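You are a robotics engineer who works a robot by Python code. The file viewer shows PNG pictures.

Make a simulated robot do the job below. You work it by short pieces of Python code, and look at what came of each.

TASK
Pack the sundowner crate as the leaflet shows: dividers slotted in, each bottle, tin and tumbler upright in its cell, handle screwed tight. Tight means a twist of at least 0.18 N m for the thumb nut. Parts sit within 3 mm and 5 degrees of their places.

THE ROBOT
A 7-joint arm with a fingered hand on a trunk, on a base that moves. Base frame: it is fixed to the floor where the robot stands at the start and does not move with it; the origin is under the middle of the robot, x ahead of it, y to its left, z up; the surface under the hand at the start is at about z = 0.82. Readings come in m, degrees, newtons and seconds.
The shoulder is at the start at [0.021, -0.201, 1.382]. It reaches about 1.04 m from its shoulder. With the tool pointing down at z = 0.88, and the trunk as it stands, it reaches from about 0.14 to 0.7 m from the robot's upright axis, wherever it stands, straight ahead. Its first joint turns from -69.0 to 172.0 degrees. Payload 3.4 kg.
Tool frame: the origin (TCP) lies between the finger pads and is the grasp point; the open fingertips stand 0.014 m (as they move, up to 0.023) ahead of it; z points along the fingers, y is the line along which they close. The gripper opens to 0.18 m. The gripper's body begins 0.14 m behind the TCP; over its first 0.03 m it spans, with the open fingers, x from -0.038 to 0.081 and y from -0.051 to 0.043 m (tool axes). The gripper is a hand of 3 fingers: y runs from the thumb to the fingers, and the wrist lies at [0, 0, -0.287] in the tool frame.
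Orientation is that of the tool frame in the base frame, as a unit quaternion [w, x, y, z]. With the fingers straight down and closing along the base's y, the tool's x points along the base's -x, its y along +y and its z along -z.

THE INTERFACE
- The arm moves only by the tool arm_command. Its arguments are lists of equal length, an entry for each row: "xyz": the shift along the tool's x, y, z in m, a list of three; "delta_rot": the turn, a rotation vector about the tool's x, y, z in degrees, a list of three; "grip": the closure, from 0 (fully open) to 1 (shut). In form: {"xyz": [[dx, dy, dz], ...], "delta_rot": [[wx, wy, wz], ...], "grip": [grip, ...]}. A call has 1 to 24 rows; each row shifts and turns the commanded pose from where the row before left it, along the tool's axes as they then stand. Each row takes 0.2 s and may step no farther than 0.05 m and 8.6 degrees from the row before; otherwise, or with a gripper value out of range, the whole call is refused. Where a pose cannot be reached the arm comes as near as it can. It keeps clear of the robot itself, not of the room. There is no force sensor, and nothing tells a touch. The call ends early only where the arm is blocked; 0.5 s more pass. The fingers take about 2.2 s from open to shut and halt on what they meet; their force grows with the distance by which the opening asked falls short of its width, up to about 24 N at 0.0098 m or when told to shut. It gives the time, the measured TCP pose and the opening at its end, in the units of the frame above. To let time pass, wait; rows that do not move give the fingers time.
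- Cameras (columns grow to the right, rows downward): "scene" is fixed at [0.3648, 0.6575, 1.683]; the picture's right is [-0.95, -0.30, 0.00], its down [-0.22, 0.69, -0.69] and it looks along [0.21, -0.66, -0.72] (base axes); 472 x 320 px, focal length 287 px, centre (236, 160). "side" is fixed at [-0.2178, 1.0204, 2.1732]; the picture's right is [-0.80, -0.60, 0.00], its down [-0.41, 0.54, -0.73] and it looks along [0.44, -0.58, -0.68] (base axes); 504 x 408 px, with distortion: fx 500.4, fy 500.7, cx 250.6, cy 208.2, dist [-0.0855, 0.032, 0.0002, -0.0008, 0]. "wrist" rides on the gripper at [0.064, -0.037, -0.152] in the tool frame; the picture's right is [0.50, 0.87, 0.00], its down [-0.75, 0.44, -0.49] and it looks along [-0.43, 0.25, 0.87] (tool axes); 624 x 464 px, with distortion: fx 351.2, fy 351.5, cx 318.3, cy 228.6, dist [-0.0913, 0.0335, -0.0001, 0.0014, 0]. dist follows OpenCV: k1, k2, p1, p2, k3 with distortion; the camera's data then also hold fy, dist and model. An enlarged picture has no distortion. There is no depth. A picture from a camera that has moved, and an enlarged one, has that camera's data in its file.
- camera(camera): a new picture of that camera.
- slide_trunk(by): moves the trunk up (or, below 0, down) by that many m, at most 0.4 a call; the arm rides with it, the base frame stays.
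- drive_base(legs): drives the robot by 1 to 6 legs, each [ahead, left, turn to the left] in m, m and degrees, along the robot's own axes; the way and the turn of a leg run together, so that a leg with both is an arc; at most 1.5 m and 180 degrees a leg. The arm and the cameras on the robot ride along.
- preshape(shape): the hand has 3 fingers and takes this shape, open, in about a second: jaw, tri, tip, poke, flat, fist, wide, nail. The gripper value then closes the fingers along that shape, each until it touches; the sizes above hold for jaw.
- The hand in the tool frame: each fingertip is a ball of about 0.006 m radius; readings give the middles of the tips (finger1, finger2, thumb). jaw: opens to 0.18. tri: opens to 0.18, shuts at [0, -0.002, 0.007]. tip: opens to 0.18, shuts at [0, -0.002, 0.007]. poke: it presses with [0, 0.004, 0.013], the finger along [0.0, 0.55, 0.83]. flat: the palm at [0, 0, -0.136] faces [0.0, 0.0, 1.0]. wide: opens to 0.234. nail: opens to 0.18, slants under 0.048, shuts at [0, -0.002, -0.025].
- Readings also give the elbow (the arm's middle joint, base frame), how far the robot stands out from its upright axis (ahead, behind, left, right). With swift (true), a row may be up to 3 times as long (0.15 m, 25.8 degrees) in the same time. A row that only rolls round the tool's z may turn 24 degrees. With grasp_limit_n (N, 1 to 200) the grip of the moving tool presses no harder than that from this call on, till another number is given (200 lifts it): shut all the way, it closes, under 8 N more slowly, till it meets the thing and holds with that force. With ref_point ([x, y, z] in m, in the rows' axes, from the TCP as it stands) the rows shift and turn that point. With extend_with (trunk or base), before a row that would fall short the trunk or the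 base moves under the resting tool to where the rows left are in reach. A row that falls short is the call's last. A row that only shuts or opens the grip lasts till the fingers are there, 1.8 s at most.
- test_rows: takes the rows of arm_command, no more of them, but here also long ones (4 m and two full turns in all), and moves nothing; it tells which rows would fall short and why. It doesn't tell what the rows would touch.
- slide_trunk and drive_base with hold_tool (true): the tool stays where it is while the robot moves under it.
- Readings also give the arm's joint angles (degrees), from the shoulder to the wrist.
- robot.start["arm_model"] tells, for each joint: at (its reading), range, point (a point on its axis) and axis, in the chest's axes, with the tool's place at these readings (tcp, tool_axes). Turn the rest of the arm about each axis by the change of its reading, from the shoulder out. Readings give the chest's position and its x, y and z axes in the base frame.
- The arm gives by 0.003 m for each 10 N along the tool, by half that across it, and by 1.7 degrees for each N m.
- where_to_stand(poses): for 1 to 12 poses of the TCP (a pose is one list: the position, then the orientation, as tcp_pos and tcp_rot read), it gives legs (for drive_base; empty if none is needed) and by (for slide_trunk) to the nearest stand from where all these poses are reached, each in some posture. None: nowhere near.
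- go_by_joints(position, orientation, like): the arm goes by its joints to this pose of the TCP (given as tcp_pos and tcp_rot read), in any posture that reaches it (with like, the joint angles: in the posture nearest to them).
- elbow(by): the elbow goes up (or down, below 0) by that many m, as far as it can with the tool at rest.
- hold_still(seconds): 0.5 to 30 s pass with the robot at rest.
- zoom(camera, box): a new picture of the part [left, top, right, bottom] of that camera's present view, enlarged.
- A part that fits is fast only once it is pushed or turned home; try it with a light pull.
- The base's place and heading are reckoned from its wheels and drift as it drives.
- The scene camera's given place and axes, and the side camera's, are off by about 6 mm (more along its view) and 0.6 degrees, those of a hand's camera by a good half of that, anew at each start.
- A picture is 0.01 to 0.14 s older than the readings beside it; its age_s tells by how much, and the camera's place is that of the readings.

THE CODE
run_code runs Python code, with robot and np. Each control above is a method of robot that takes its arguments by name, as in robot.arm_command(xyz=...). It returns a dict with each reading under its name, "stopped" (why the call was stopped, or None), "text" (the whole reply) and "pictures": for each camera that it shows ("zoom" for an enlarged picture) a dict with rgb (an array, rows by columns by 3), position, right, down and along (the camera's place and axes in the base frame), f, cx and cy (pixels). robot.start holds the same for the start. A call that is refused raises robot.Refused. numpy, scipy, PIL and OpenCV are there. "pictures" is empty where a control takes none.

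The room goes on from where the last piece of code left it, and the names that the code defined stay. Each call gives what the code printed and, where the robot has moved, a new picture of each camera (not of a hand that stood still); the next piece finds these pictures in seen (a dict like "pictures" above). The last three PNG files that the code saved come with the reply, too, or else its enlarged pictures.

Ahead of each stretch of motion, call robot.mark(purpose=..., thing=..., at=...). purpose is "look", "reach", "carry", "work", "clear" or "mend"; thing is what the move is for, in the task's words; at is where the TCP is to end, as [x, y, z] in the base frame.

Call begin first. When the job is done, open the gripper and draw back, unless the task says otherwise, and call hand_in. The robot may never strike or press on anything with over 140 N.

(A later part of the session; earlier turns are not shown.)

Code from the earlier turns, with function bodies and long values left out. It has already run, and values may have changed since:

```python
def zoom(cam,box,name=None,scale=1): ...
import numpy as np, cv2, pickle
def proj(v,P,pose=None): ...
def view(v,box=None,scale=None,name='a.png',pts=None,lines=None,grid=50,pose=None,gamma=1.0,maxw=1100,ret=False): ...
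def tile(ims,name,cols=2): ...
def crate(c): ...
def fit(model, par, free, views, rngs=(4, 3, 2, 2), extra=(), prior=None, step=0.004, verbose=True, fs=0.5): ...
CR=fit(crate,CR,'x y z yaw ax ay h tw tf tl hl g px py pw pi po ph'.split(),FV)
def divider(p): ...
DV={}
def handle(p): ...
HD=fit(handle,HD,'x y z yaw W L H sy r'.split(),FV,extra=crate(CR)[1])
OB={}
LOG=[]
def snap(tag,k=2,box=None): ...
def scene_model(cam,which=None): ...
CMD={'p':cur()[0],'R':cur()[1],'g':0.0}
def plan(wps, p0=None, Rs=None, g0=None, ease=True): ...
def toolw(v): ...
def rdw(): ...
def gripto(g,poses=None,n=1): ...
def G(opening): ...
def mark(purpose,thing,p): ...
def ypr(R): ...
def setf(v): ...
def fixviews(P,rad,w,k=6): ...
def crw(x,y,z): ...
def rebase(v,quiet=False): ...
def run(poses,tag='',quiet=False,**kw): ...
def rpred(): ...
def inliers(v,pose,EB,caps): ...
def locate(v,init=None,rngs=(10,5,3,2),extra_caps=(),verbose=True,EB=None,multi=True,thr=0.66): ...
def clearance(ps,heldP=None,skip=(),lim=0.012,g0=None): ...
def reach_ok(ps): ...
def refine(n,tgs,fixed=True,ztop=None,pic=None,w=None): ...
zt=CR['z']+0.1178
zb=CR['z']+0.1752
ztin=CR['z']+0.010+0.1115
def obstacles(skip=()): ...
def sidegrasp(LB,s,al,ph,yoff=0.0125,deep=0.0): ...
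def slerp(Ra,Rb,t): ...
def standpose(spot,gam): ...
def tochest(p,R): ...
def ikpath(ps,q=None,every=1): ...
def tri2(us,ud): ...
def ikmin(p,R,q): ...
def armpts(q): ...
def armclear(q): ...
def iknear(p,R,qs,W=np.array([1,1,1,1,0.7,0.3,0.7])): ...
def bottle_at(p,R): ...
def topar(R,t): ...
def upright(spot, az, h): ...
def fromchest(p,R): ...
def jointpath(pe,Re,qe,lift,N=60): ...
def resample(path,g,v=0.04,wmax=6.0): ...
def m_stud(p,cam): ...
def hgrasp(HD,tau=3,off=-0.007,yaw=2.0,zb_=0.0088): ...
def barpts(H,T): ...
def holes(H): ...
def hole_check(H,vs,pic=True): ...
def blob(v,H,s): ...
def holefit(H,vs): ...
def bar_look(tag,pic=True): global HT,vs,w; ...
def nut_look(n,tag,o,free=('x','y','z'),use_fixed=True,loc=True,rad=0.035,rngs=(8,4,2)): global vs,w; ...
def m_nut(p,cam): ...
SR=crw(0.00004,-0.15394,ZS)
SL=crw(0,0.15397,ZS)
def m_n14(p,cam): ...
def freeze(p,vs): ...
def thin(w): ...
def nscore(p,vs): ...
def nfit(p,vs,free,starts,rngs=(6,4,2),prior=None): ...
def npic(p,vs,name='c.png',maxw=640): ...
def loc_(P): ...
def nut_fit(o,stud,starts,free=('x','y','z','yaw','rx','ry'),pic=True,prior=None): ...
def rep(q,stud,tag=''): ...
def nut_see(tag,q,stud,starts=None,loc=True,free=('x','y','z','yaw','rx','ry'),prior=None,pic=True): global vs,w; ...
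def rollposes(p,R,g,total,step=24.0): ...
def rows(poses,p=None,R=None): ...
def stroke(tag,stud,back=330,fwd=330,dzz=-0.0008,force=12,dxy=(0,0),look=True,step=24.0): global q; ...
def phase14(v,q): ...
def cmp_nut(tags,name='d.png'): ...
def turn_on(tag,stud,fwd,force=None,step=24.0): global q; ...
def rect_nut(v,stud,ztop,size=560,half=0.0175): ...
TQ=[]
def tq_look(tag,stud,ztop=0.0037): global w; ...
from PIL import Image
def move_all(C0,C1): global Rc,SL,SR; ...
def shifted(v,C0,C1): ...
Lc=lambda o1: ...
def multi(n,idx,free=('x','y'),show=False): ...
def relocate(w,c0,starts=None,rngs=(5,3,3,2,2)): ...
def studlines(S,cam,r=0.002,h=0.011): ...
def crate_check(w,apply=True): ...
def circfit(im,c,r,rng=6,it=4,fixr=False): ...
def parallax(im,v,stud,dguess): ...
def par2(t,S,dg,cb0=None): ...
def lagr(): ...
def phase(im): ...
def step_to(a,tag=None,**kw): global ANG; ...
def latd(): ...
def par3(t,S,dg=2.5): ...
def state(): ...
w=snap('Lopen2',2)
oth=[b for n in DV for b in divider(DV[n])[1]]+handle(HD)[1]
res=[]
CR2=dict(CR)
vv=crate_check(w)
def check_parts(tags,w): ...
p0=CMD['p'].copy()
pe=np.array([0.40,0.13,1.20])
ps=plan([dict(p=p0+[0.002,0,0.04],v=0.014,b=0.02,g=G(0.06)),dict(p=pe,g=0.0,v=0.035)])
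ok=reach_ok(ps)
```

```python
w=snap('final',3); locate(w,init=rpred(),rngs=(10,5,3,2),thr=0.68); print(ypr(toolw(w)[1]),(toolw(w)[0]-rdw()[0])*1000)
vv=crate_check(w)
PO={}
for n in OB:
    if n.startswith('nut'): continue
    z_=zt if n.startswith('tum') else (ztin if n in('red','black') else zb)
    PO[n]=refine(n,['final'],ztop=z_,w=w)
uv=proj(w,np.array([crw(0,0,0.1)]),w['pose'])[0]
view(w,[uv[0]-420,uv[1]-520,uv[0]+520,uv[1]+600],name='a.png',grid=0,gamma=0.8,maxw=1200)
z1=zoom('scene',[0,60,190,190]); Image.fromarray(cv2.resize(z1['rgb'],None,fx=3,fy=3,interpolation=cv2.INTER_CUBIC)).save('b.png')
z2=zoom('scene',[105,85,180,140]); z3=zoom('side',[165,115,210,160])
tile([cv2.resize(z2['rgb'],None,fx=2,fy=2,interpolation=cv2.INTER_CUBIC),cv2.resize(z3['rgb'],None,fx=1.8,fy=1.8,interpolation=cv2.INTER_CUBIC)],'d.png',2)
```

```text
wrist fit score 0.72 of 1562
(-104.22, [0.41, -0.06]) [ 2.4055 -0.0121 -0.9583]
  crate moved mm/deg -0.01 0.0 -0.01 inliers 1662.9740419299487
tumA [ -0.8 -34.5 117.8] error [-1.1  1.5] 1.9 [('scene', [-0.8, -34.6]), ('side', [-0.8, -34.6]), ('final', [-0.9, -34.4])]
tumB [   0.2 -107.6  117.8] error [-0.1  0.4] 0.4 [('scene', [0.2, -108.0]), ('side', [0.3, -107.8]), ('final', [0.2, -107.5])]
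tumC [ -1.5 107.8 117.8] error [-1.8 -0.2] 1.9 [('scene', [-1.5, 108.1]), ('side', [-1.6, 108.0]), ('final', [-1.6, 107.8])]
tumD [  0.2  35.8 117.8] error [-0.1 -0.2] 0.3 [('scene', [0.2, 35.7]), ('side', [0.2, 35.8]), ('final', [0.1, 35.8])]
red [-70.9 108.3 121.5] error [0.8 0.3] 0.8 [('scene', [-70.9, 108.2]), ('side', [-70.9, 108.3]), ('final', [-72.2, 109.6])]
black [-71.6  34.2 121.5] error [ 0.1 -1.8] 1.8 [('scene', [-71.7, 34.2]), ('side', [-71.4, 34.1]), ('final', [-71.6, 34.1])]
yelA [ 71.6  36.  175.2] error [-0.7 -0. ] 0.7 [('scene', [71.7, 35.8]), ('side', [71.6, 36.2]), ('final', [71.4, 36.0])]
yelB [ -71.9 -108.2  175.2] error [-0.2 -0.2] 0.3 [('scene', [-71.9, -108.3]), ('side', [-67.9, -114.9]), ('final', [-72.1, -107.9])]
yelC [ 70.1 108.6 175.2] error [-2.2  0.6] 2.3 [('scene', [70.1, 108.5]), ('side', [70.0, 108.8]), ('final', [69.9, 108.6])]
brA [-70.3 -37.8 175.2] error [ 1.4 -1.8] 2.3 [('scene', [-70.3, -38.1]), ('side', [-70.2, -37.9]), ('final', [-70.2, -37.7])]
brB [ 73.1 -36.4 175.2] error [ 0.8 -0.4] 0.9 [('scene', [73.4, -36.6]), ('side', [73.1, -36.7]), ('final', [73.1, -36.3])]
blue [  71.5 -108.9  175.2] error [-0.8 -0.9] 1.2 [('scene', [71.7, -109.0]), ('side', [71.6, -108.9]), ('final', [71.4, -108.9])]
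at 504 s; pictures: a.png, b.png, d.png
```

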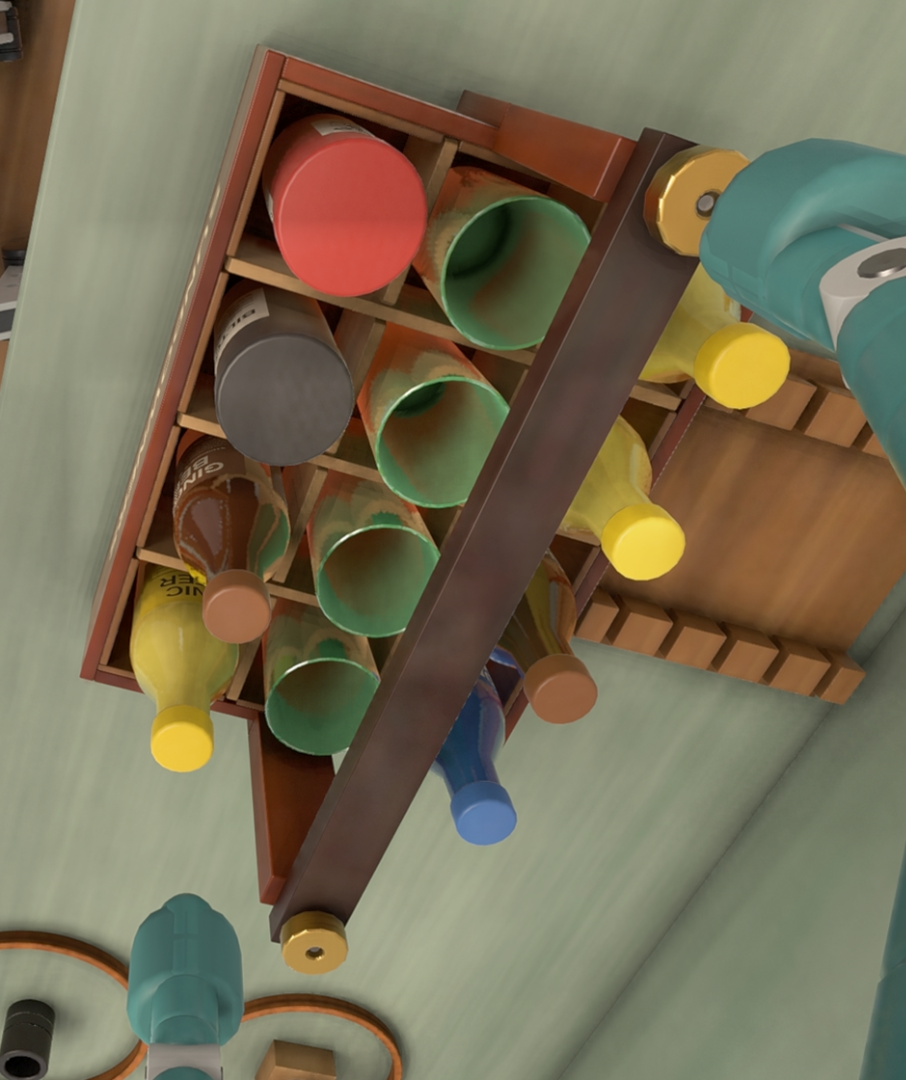

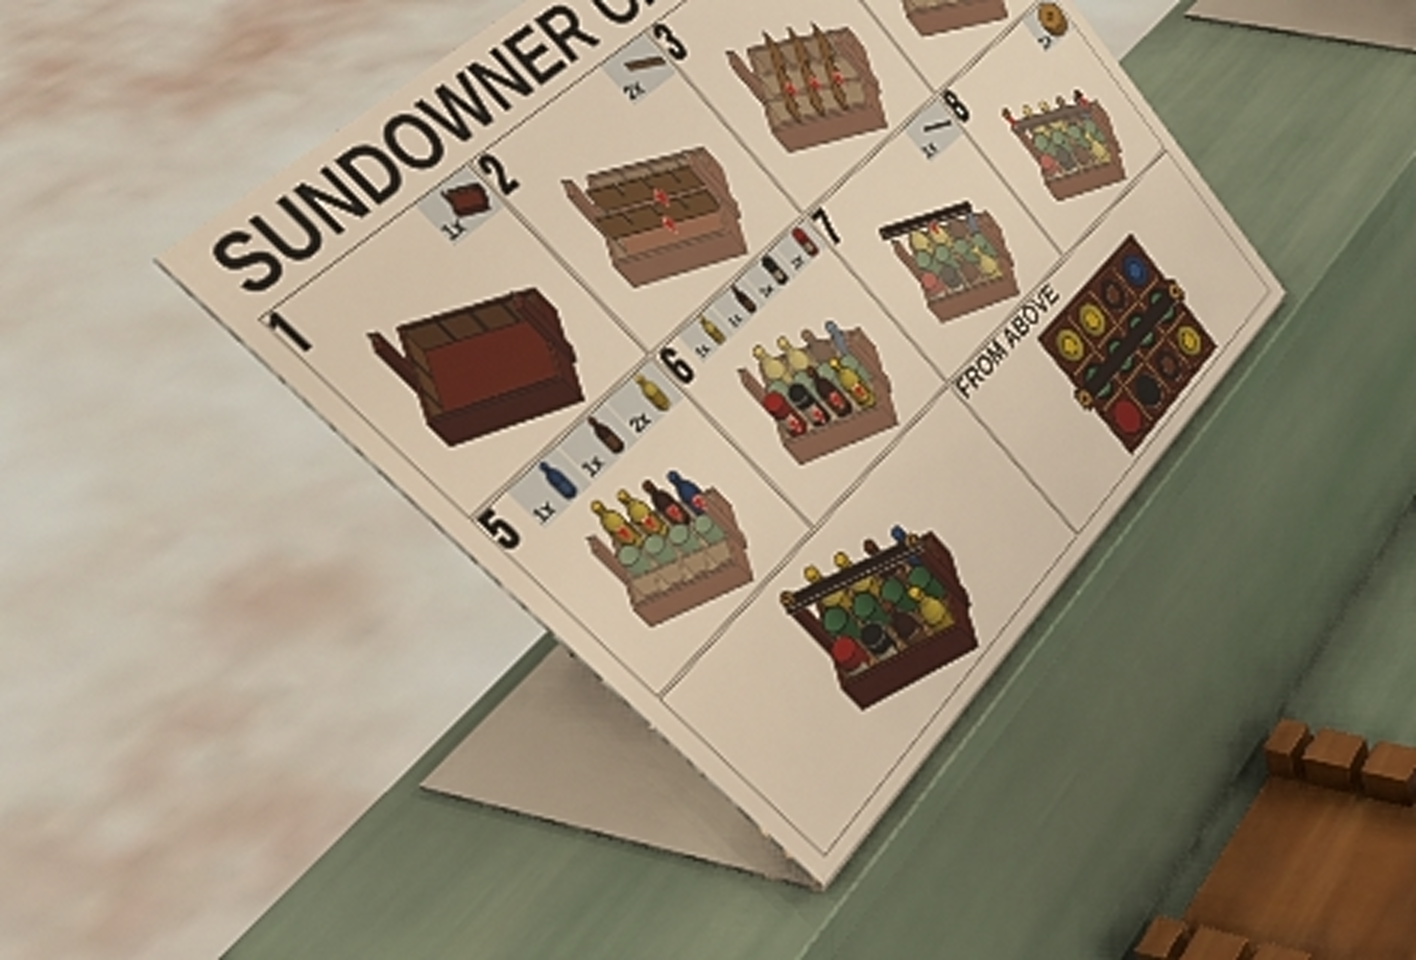

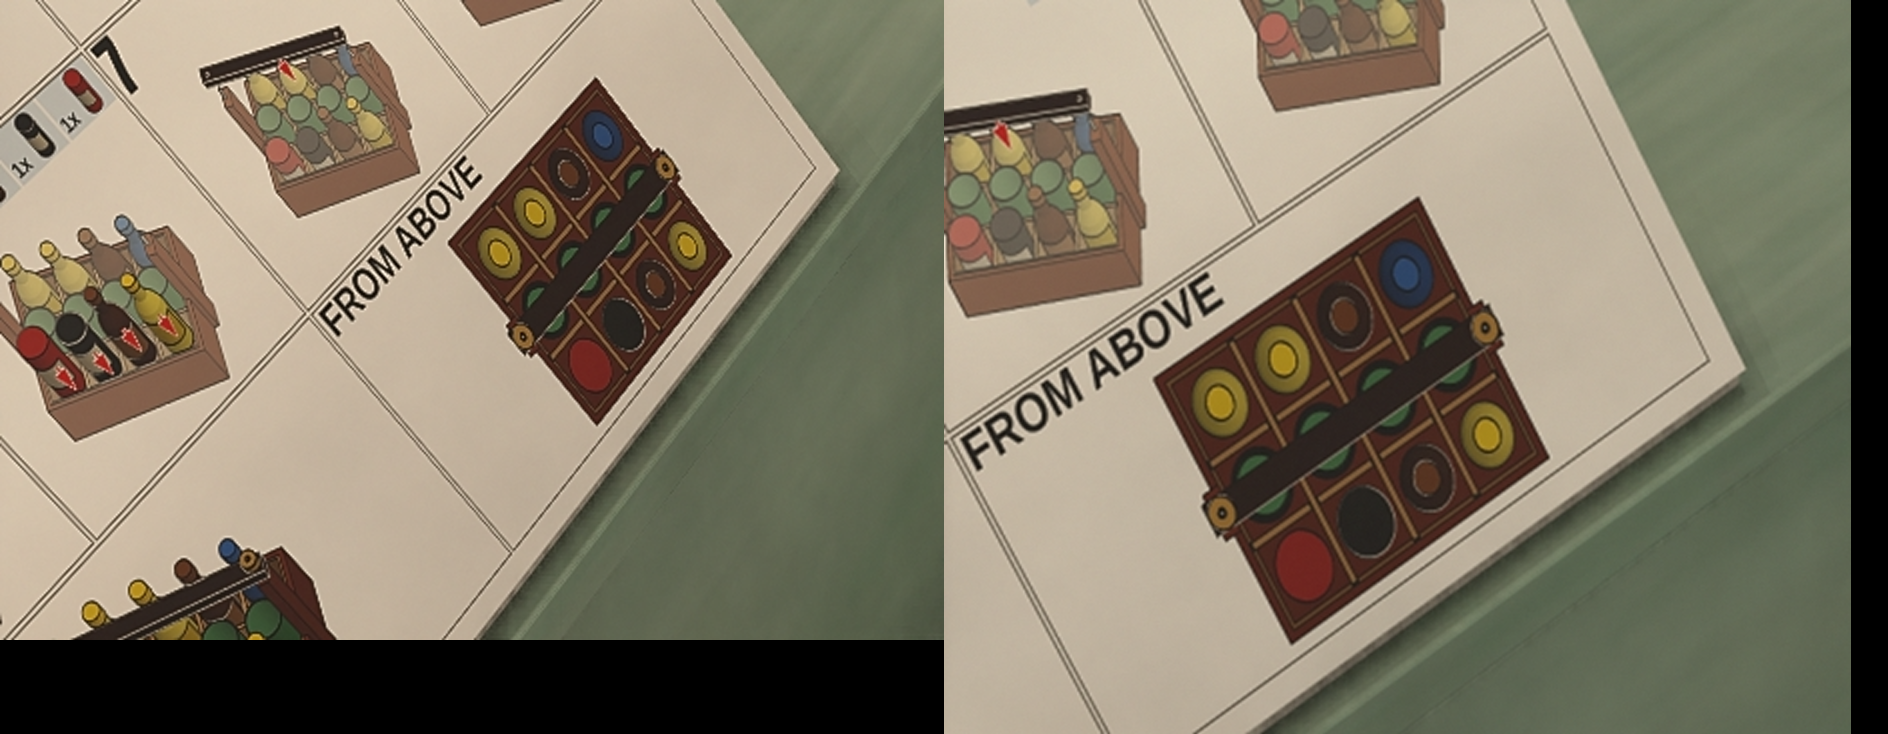

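```python
allv=[(v,v['pose'],v['caps']) for v in vv+[w]]
for n in DV:
    DV[n]['held']=True; B=scene_model(None)[1]; DV[n]['held']=False
    d=fit(divider,DV[n],['z','ry'],allv,extra=B,verbose=False); print(n,'top above table mm %.1f (crate rim %.1f), slope %.2f deg'%((d['z']-CR['z'])*1000,CR['h']*1000,d['ry']))
HD['held']=True; B=scene_model(None)[1]; HD['held']=False
h=fit(handle,HD,['x','y','z','yaw'],allv,extra=B,verbose=False); print('handle local mm',Lc(h).round(1),'yaw',round(h['yaw']-CR['yaw'],2))
ims=[]
for S in(SL,SR):
    for v in fixviews(S,0.035,w):
        uv=proj(v,S[None],v['pose'])[0]; hh=0.035*v['f']/np.linalg.norm(v['pose'][1]-S)
        ims.append(view(v,[uv[0]-hh,uv[1]-hh,uv[0]+hh,uv[1]+hh],ret=True,gamma=0.7,grid=0,maxw=520))
tile(ims,'a.png',4)
s0=robot.start['pictures']; now={c:robot.camera(camera=c)['pictures'][c]['rgb'] for c in('scene','side')}
tile([cv2.resize(x,None,fx=1.8,fy=1.8,interpolation=cv2.INTER_CUBIC) for x in(s0['scene']['rgb'],now['scene'],s0['side']['rgb'],now['side'])],'b.png',2)
```

```text
L1 top above table mm 78.8 (crate rim 79.1), slope 0.06 deg
L2 top above table mm 78.7 (crate rim 79.1), slope 0.20 deg
S1 top above table mm 78.7 (crate rim 79.1), slope 0.08 deg
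S2 top above table mm 79.1 (crate rim 79.1), slope -0.12 deg
S3 top above table mm 78.9 (crate rim 79.1), slope 0.37 deg
handle local mm [ -0.1  -0.8 213.5] yaw 0.07
at 504 s; pictures: a.png, b.png
```

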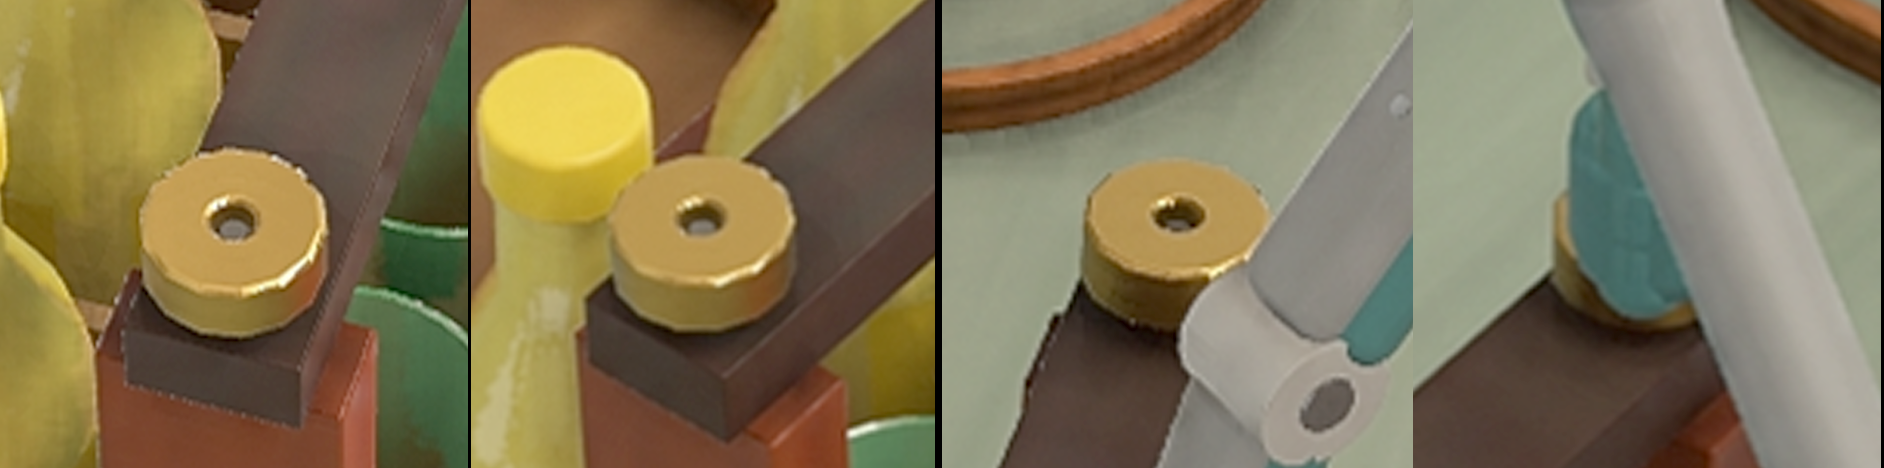

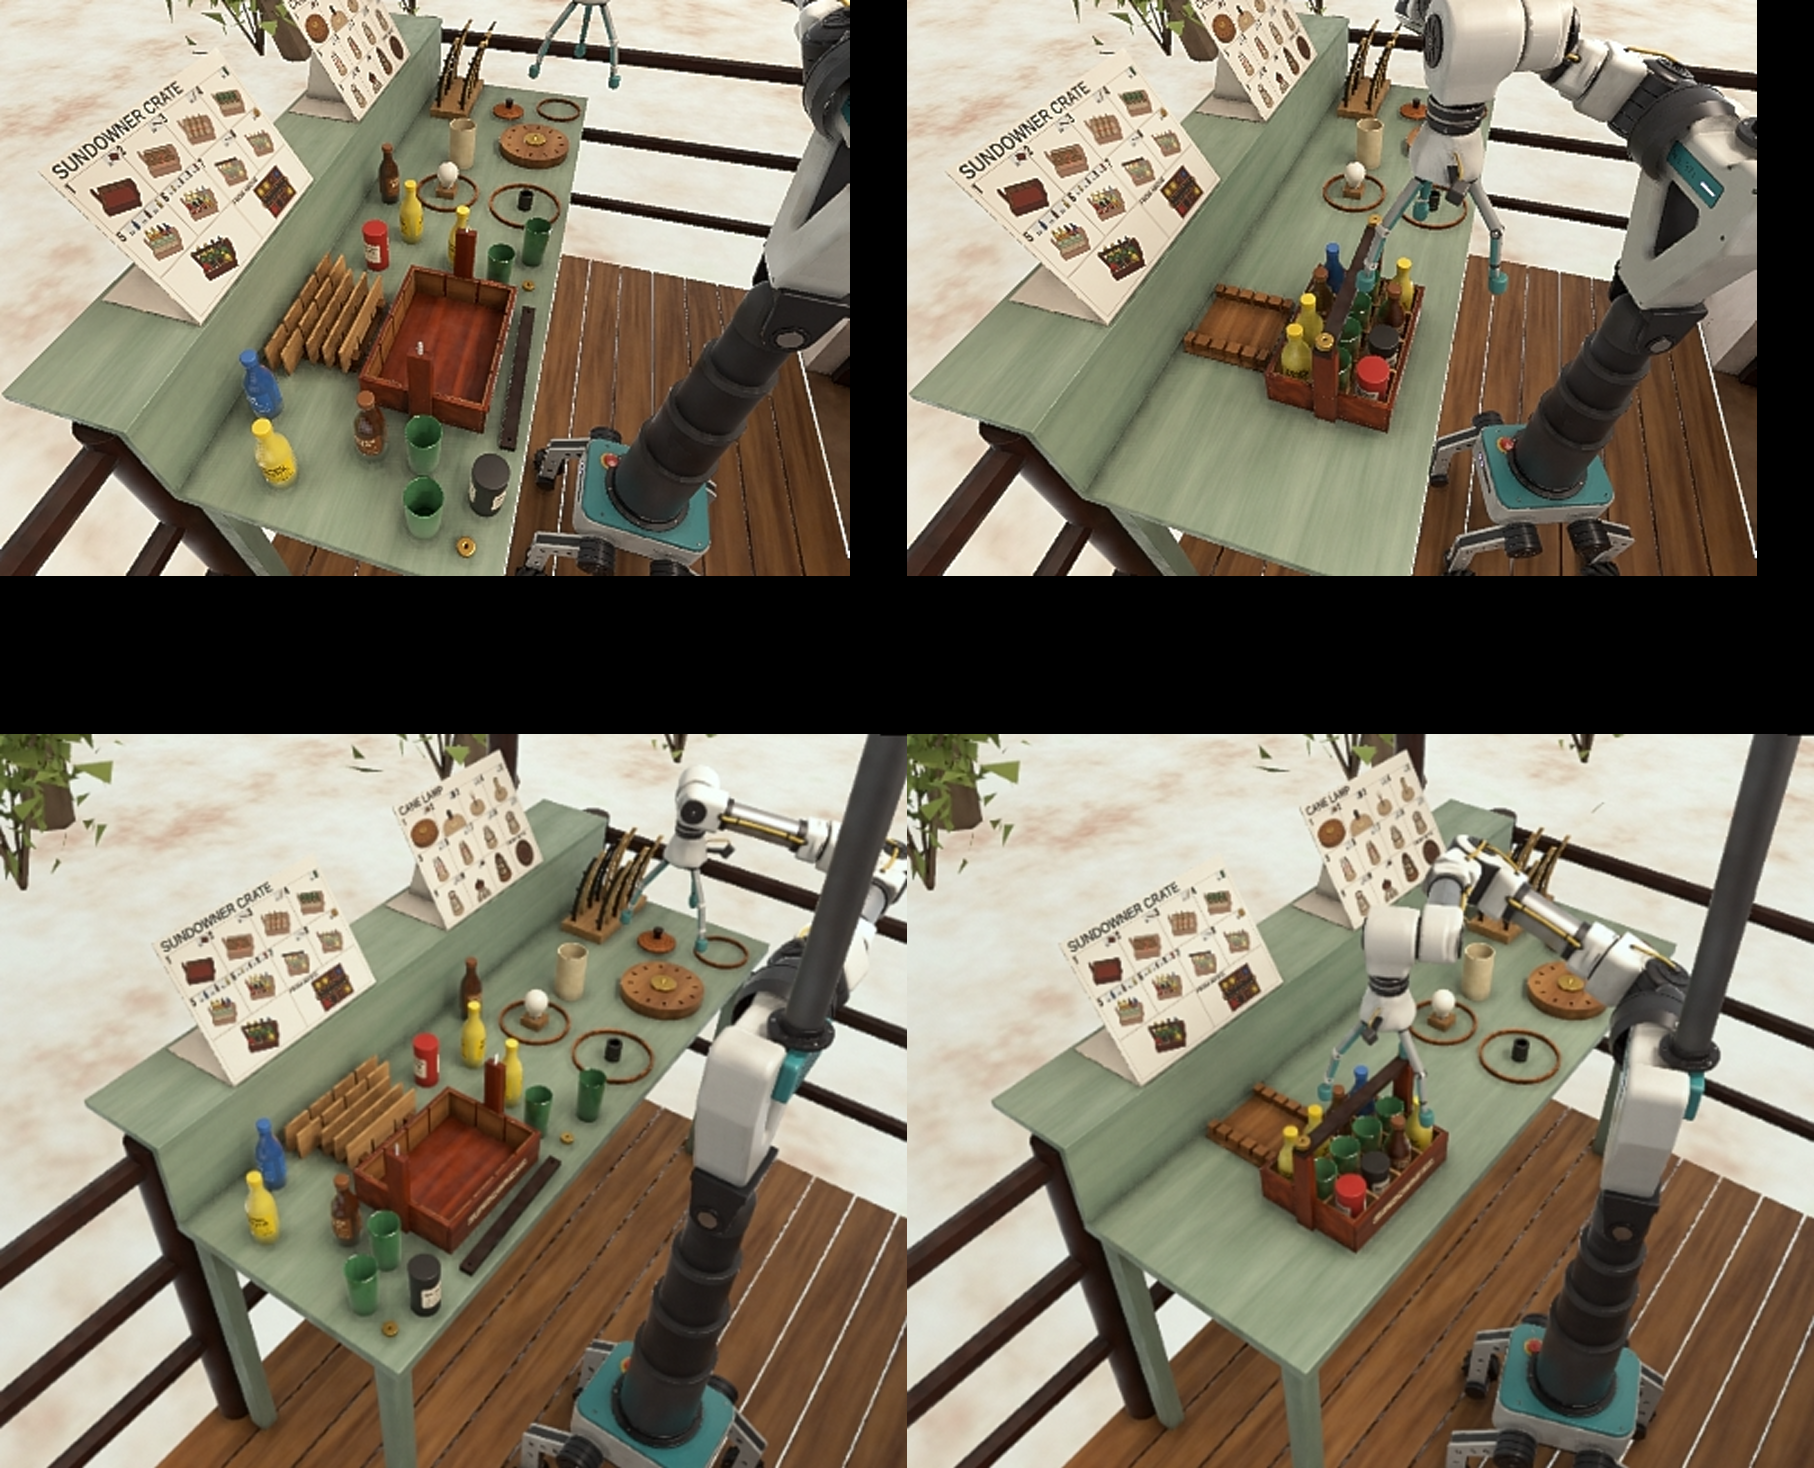

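Request:
hand_in()

```text
Handed in.
```

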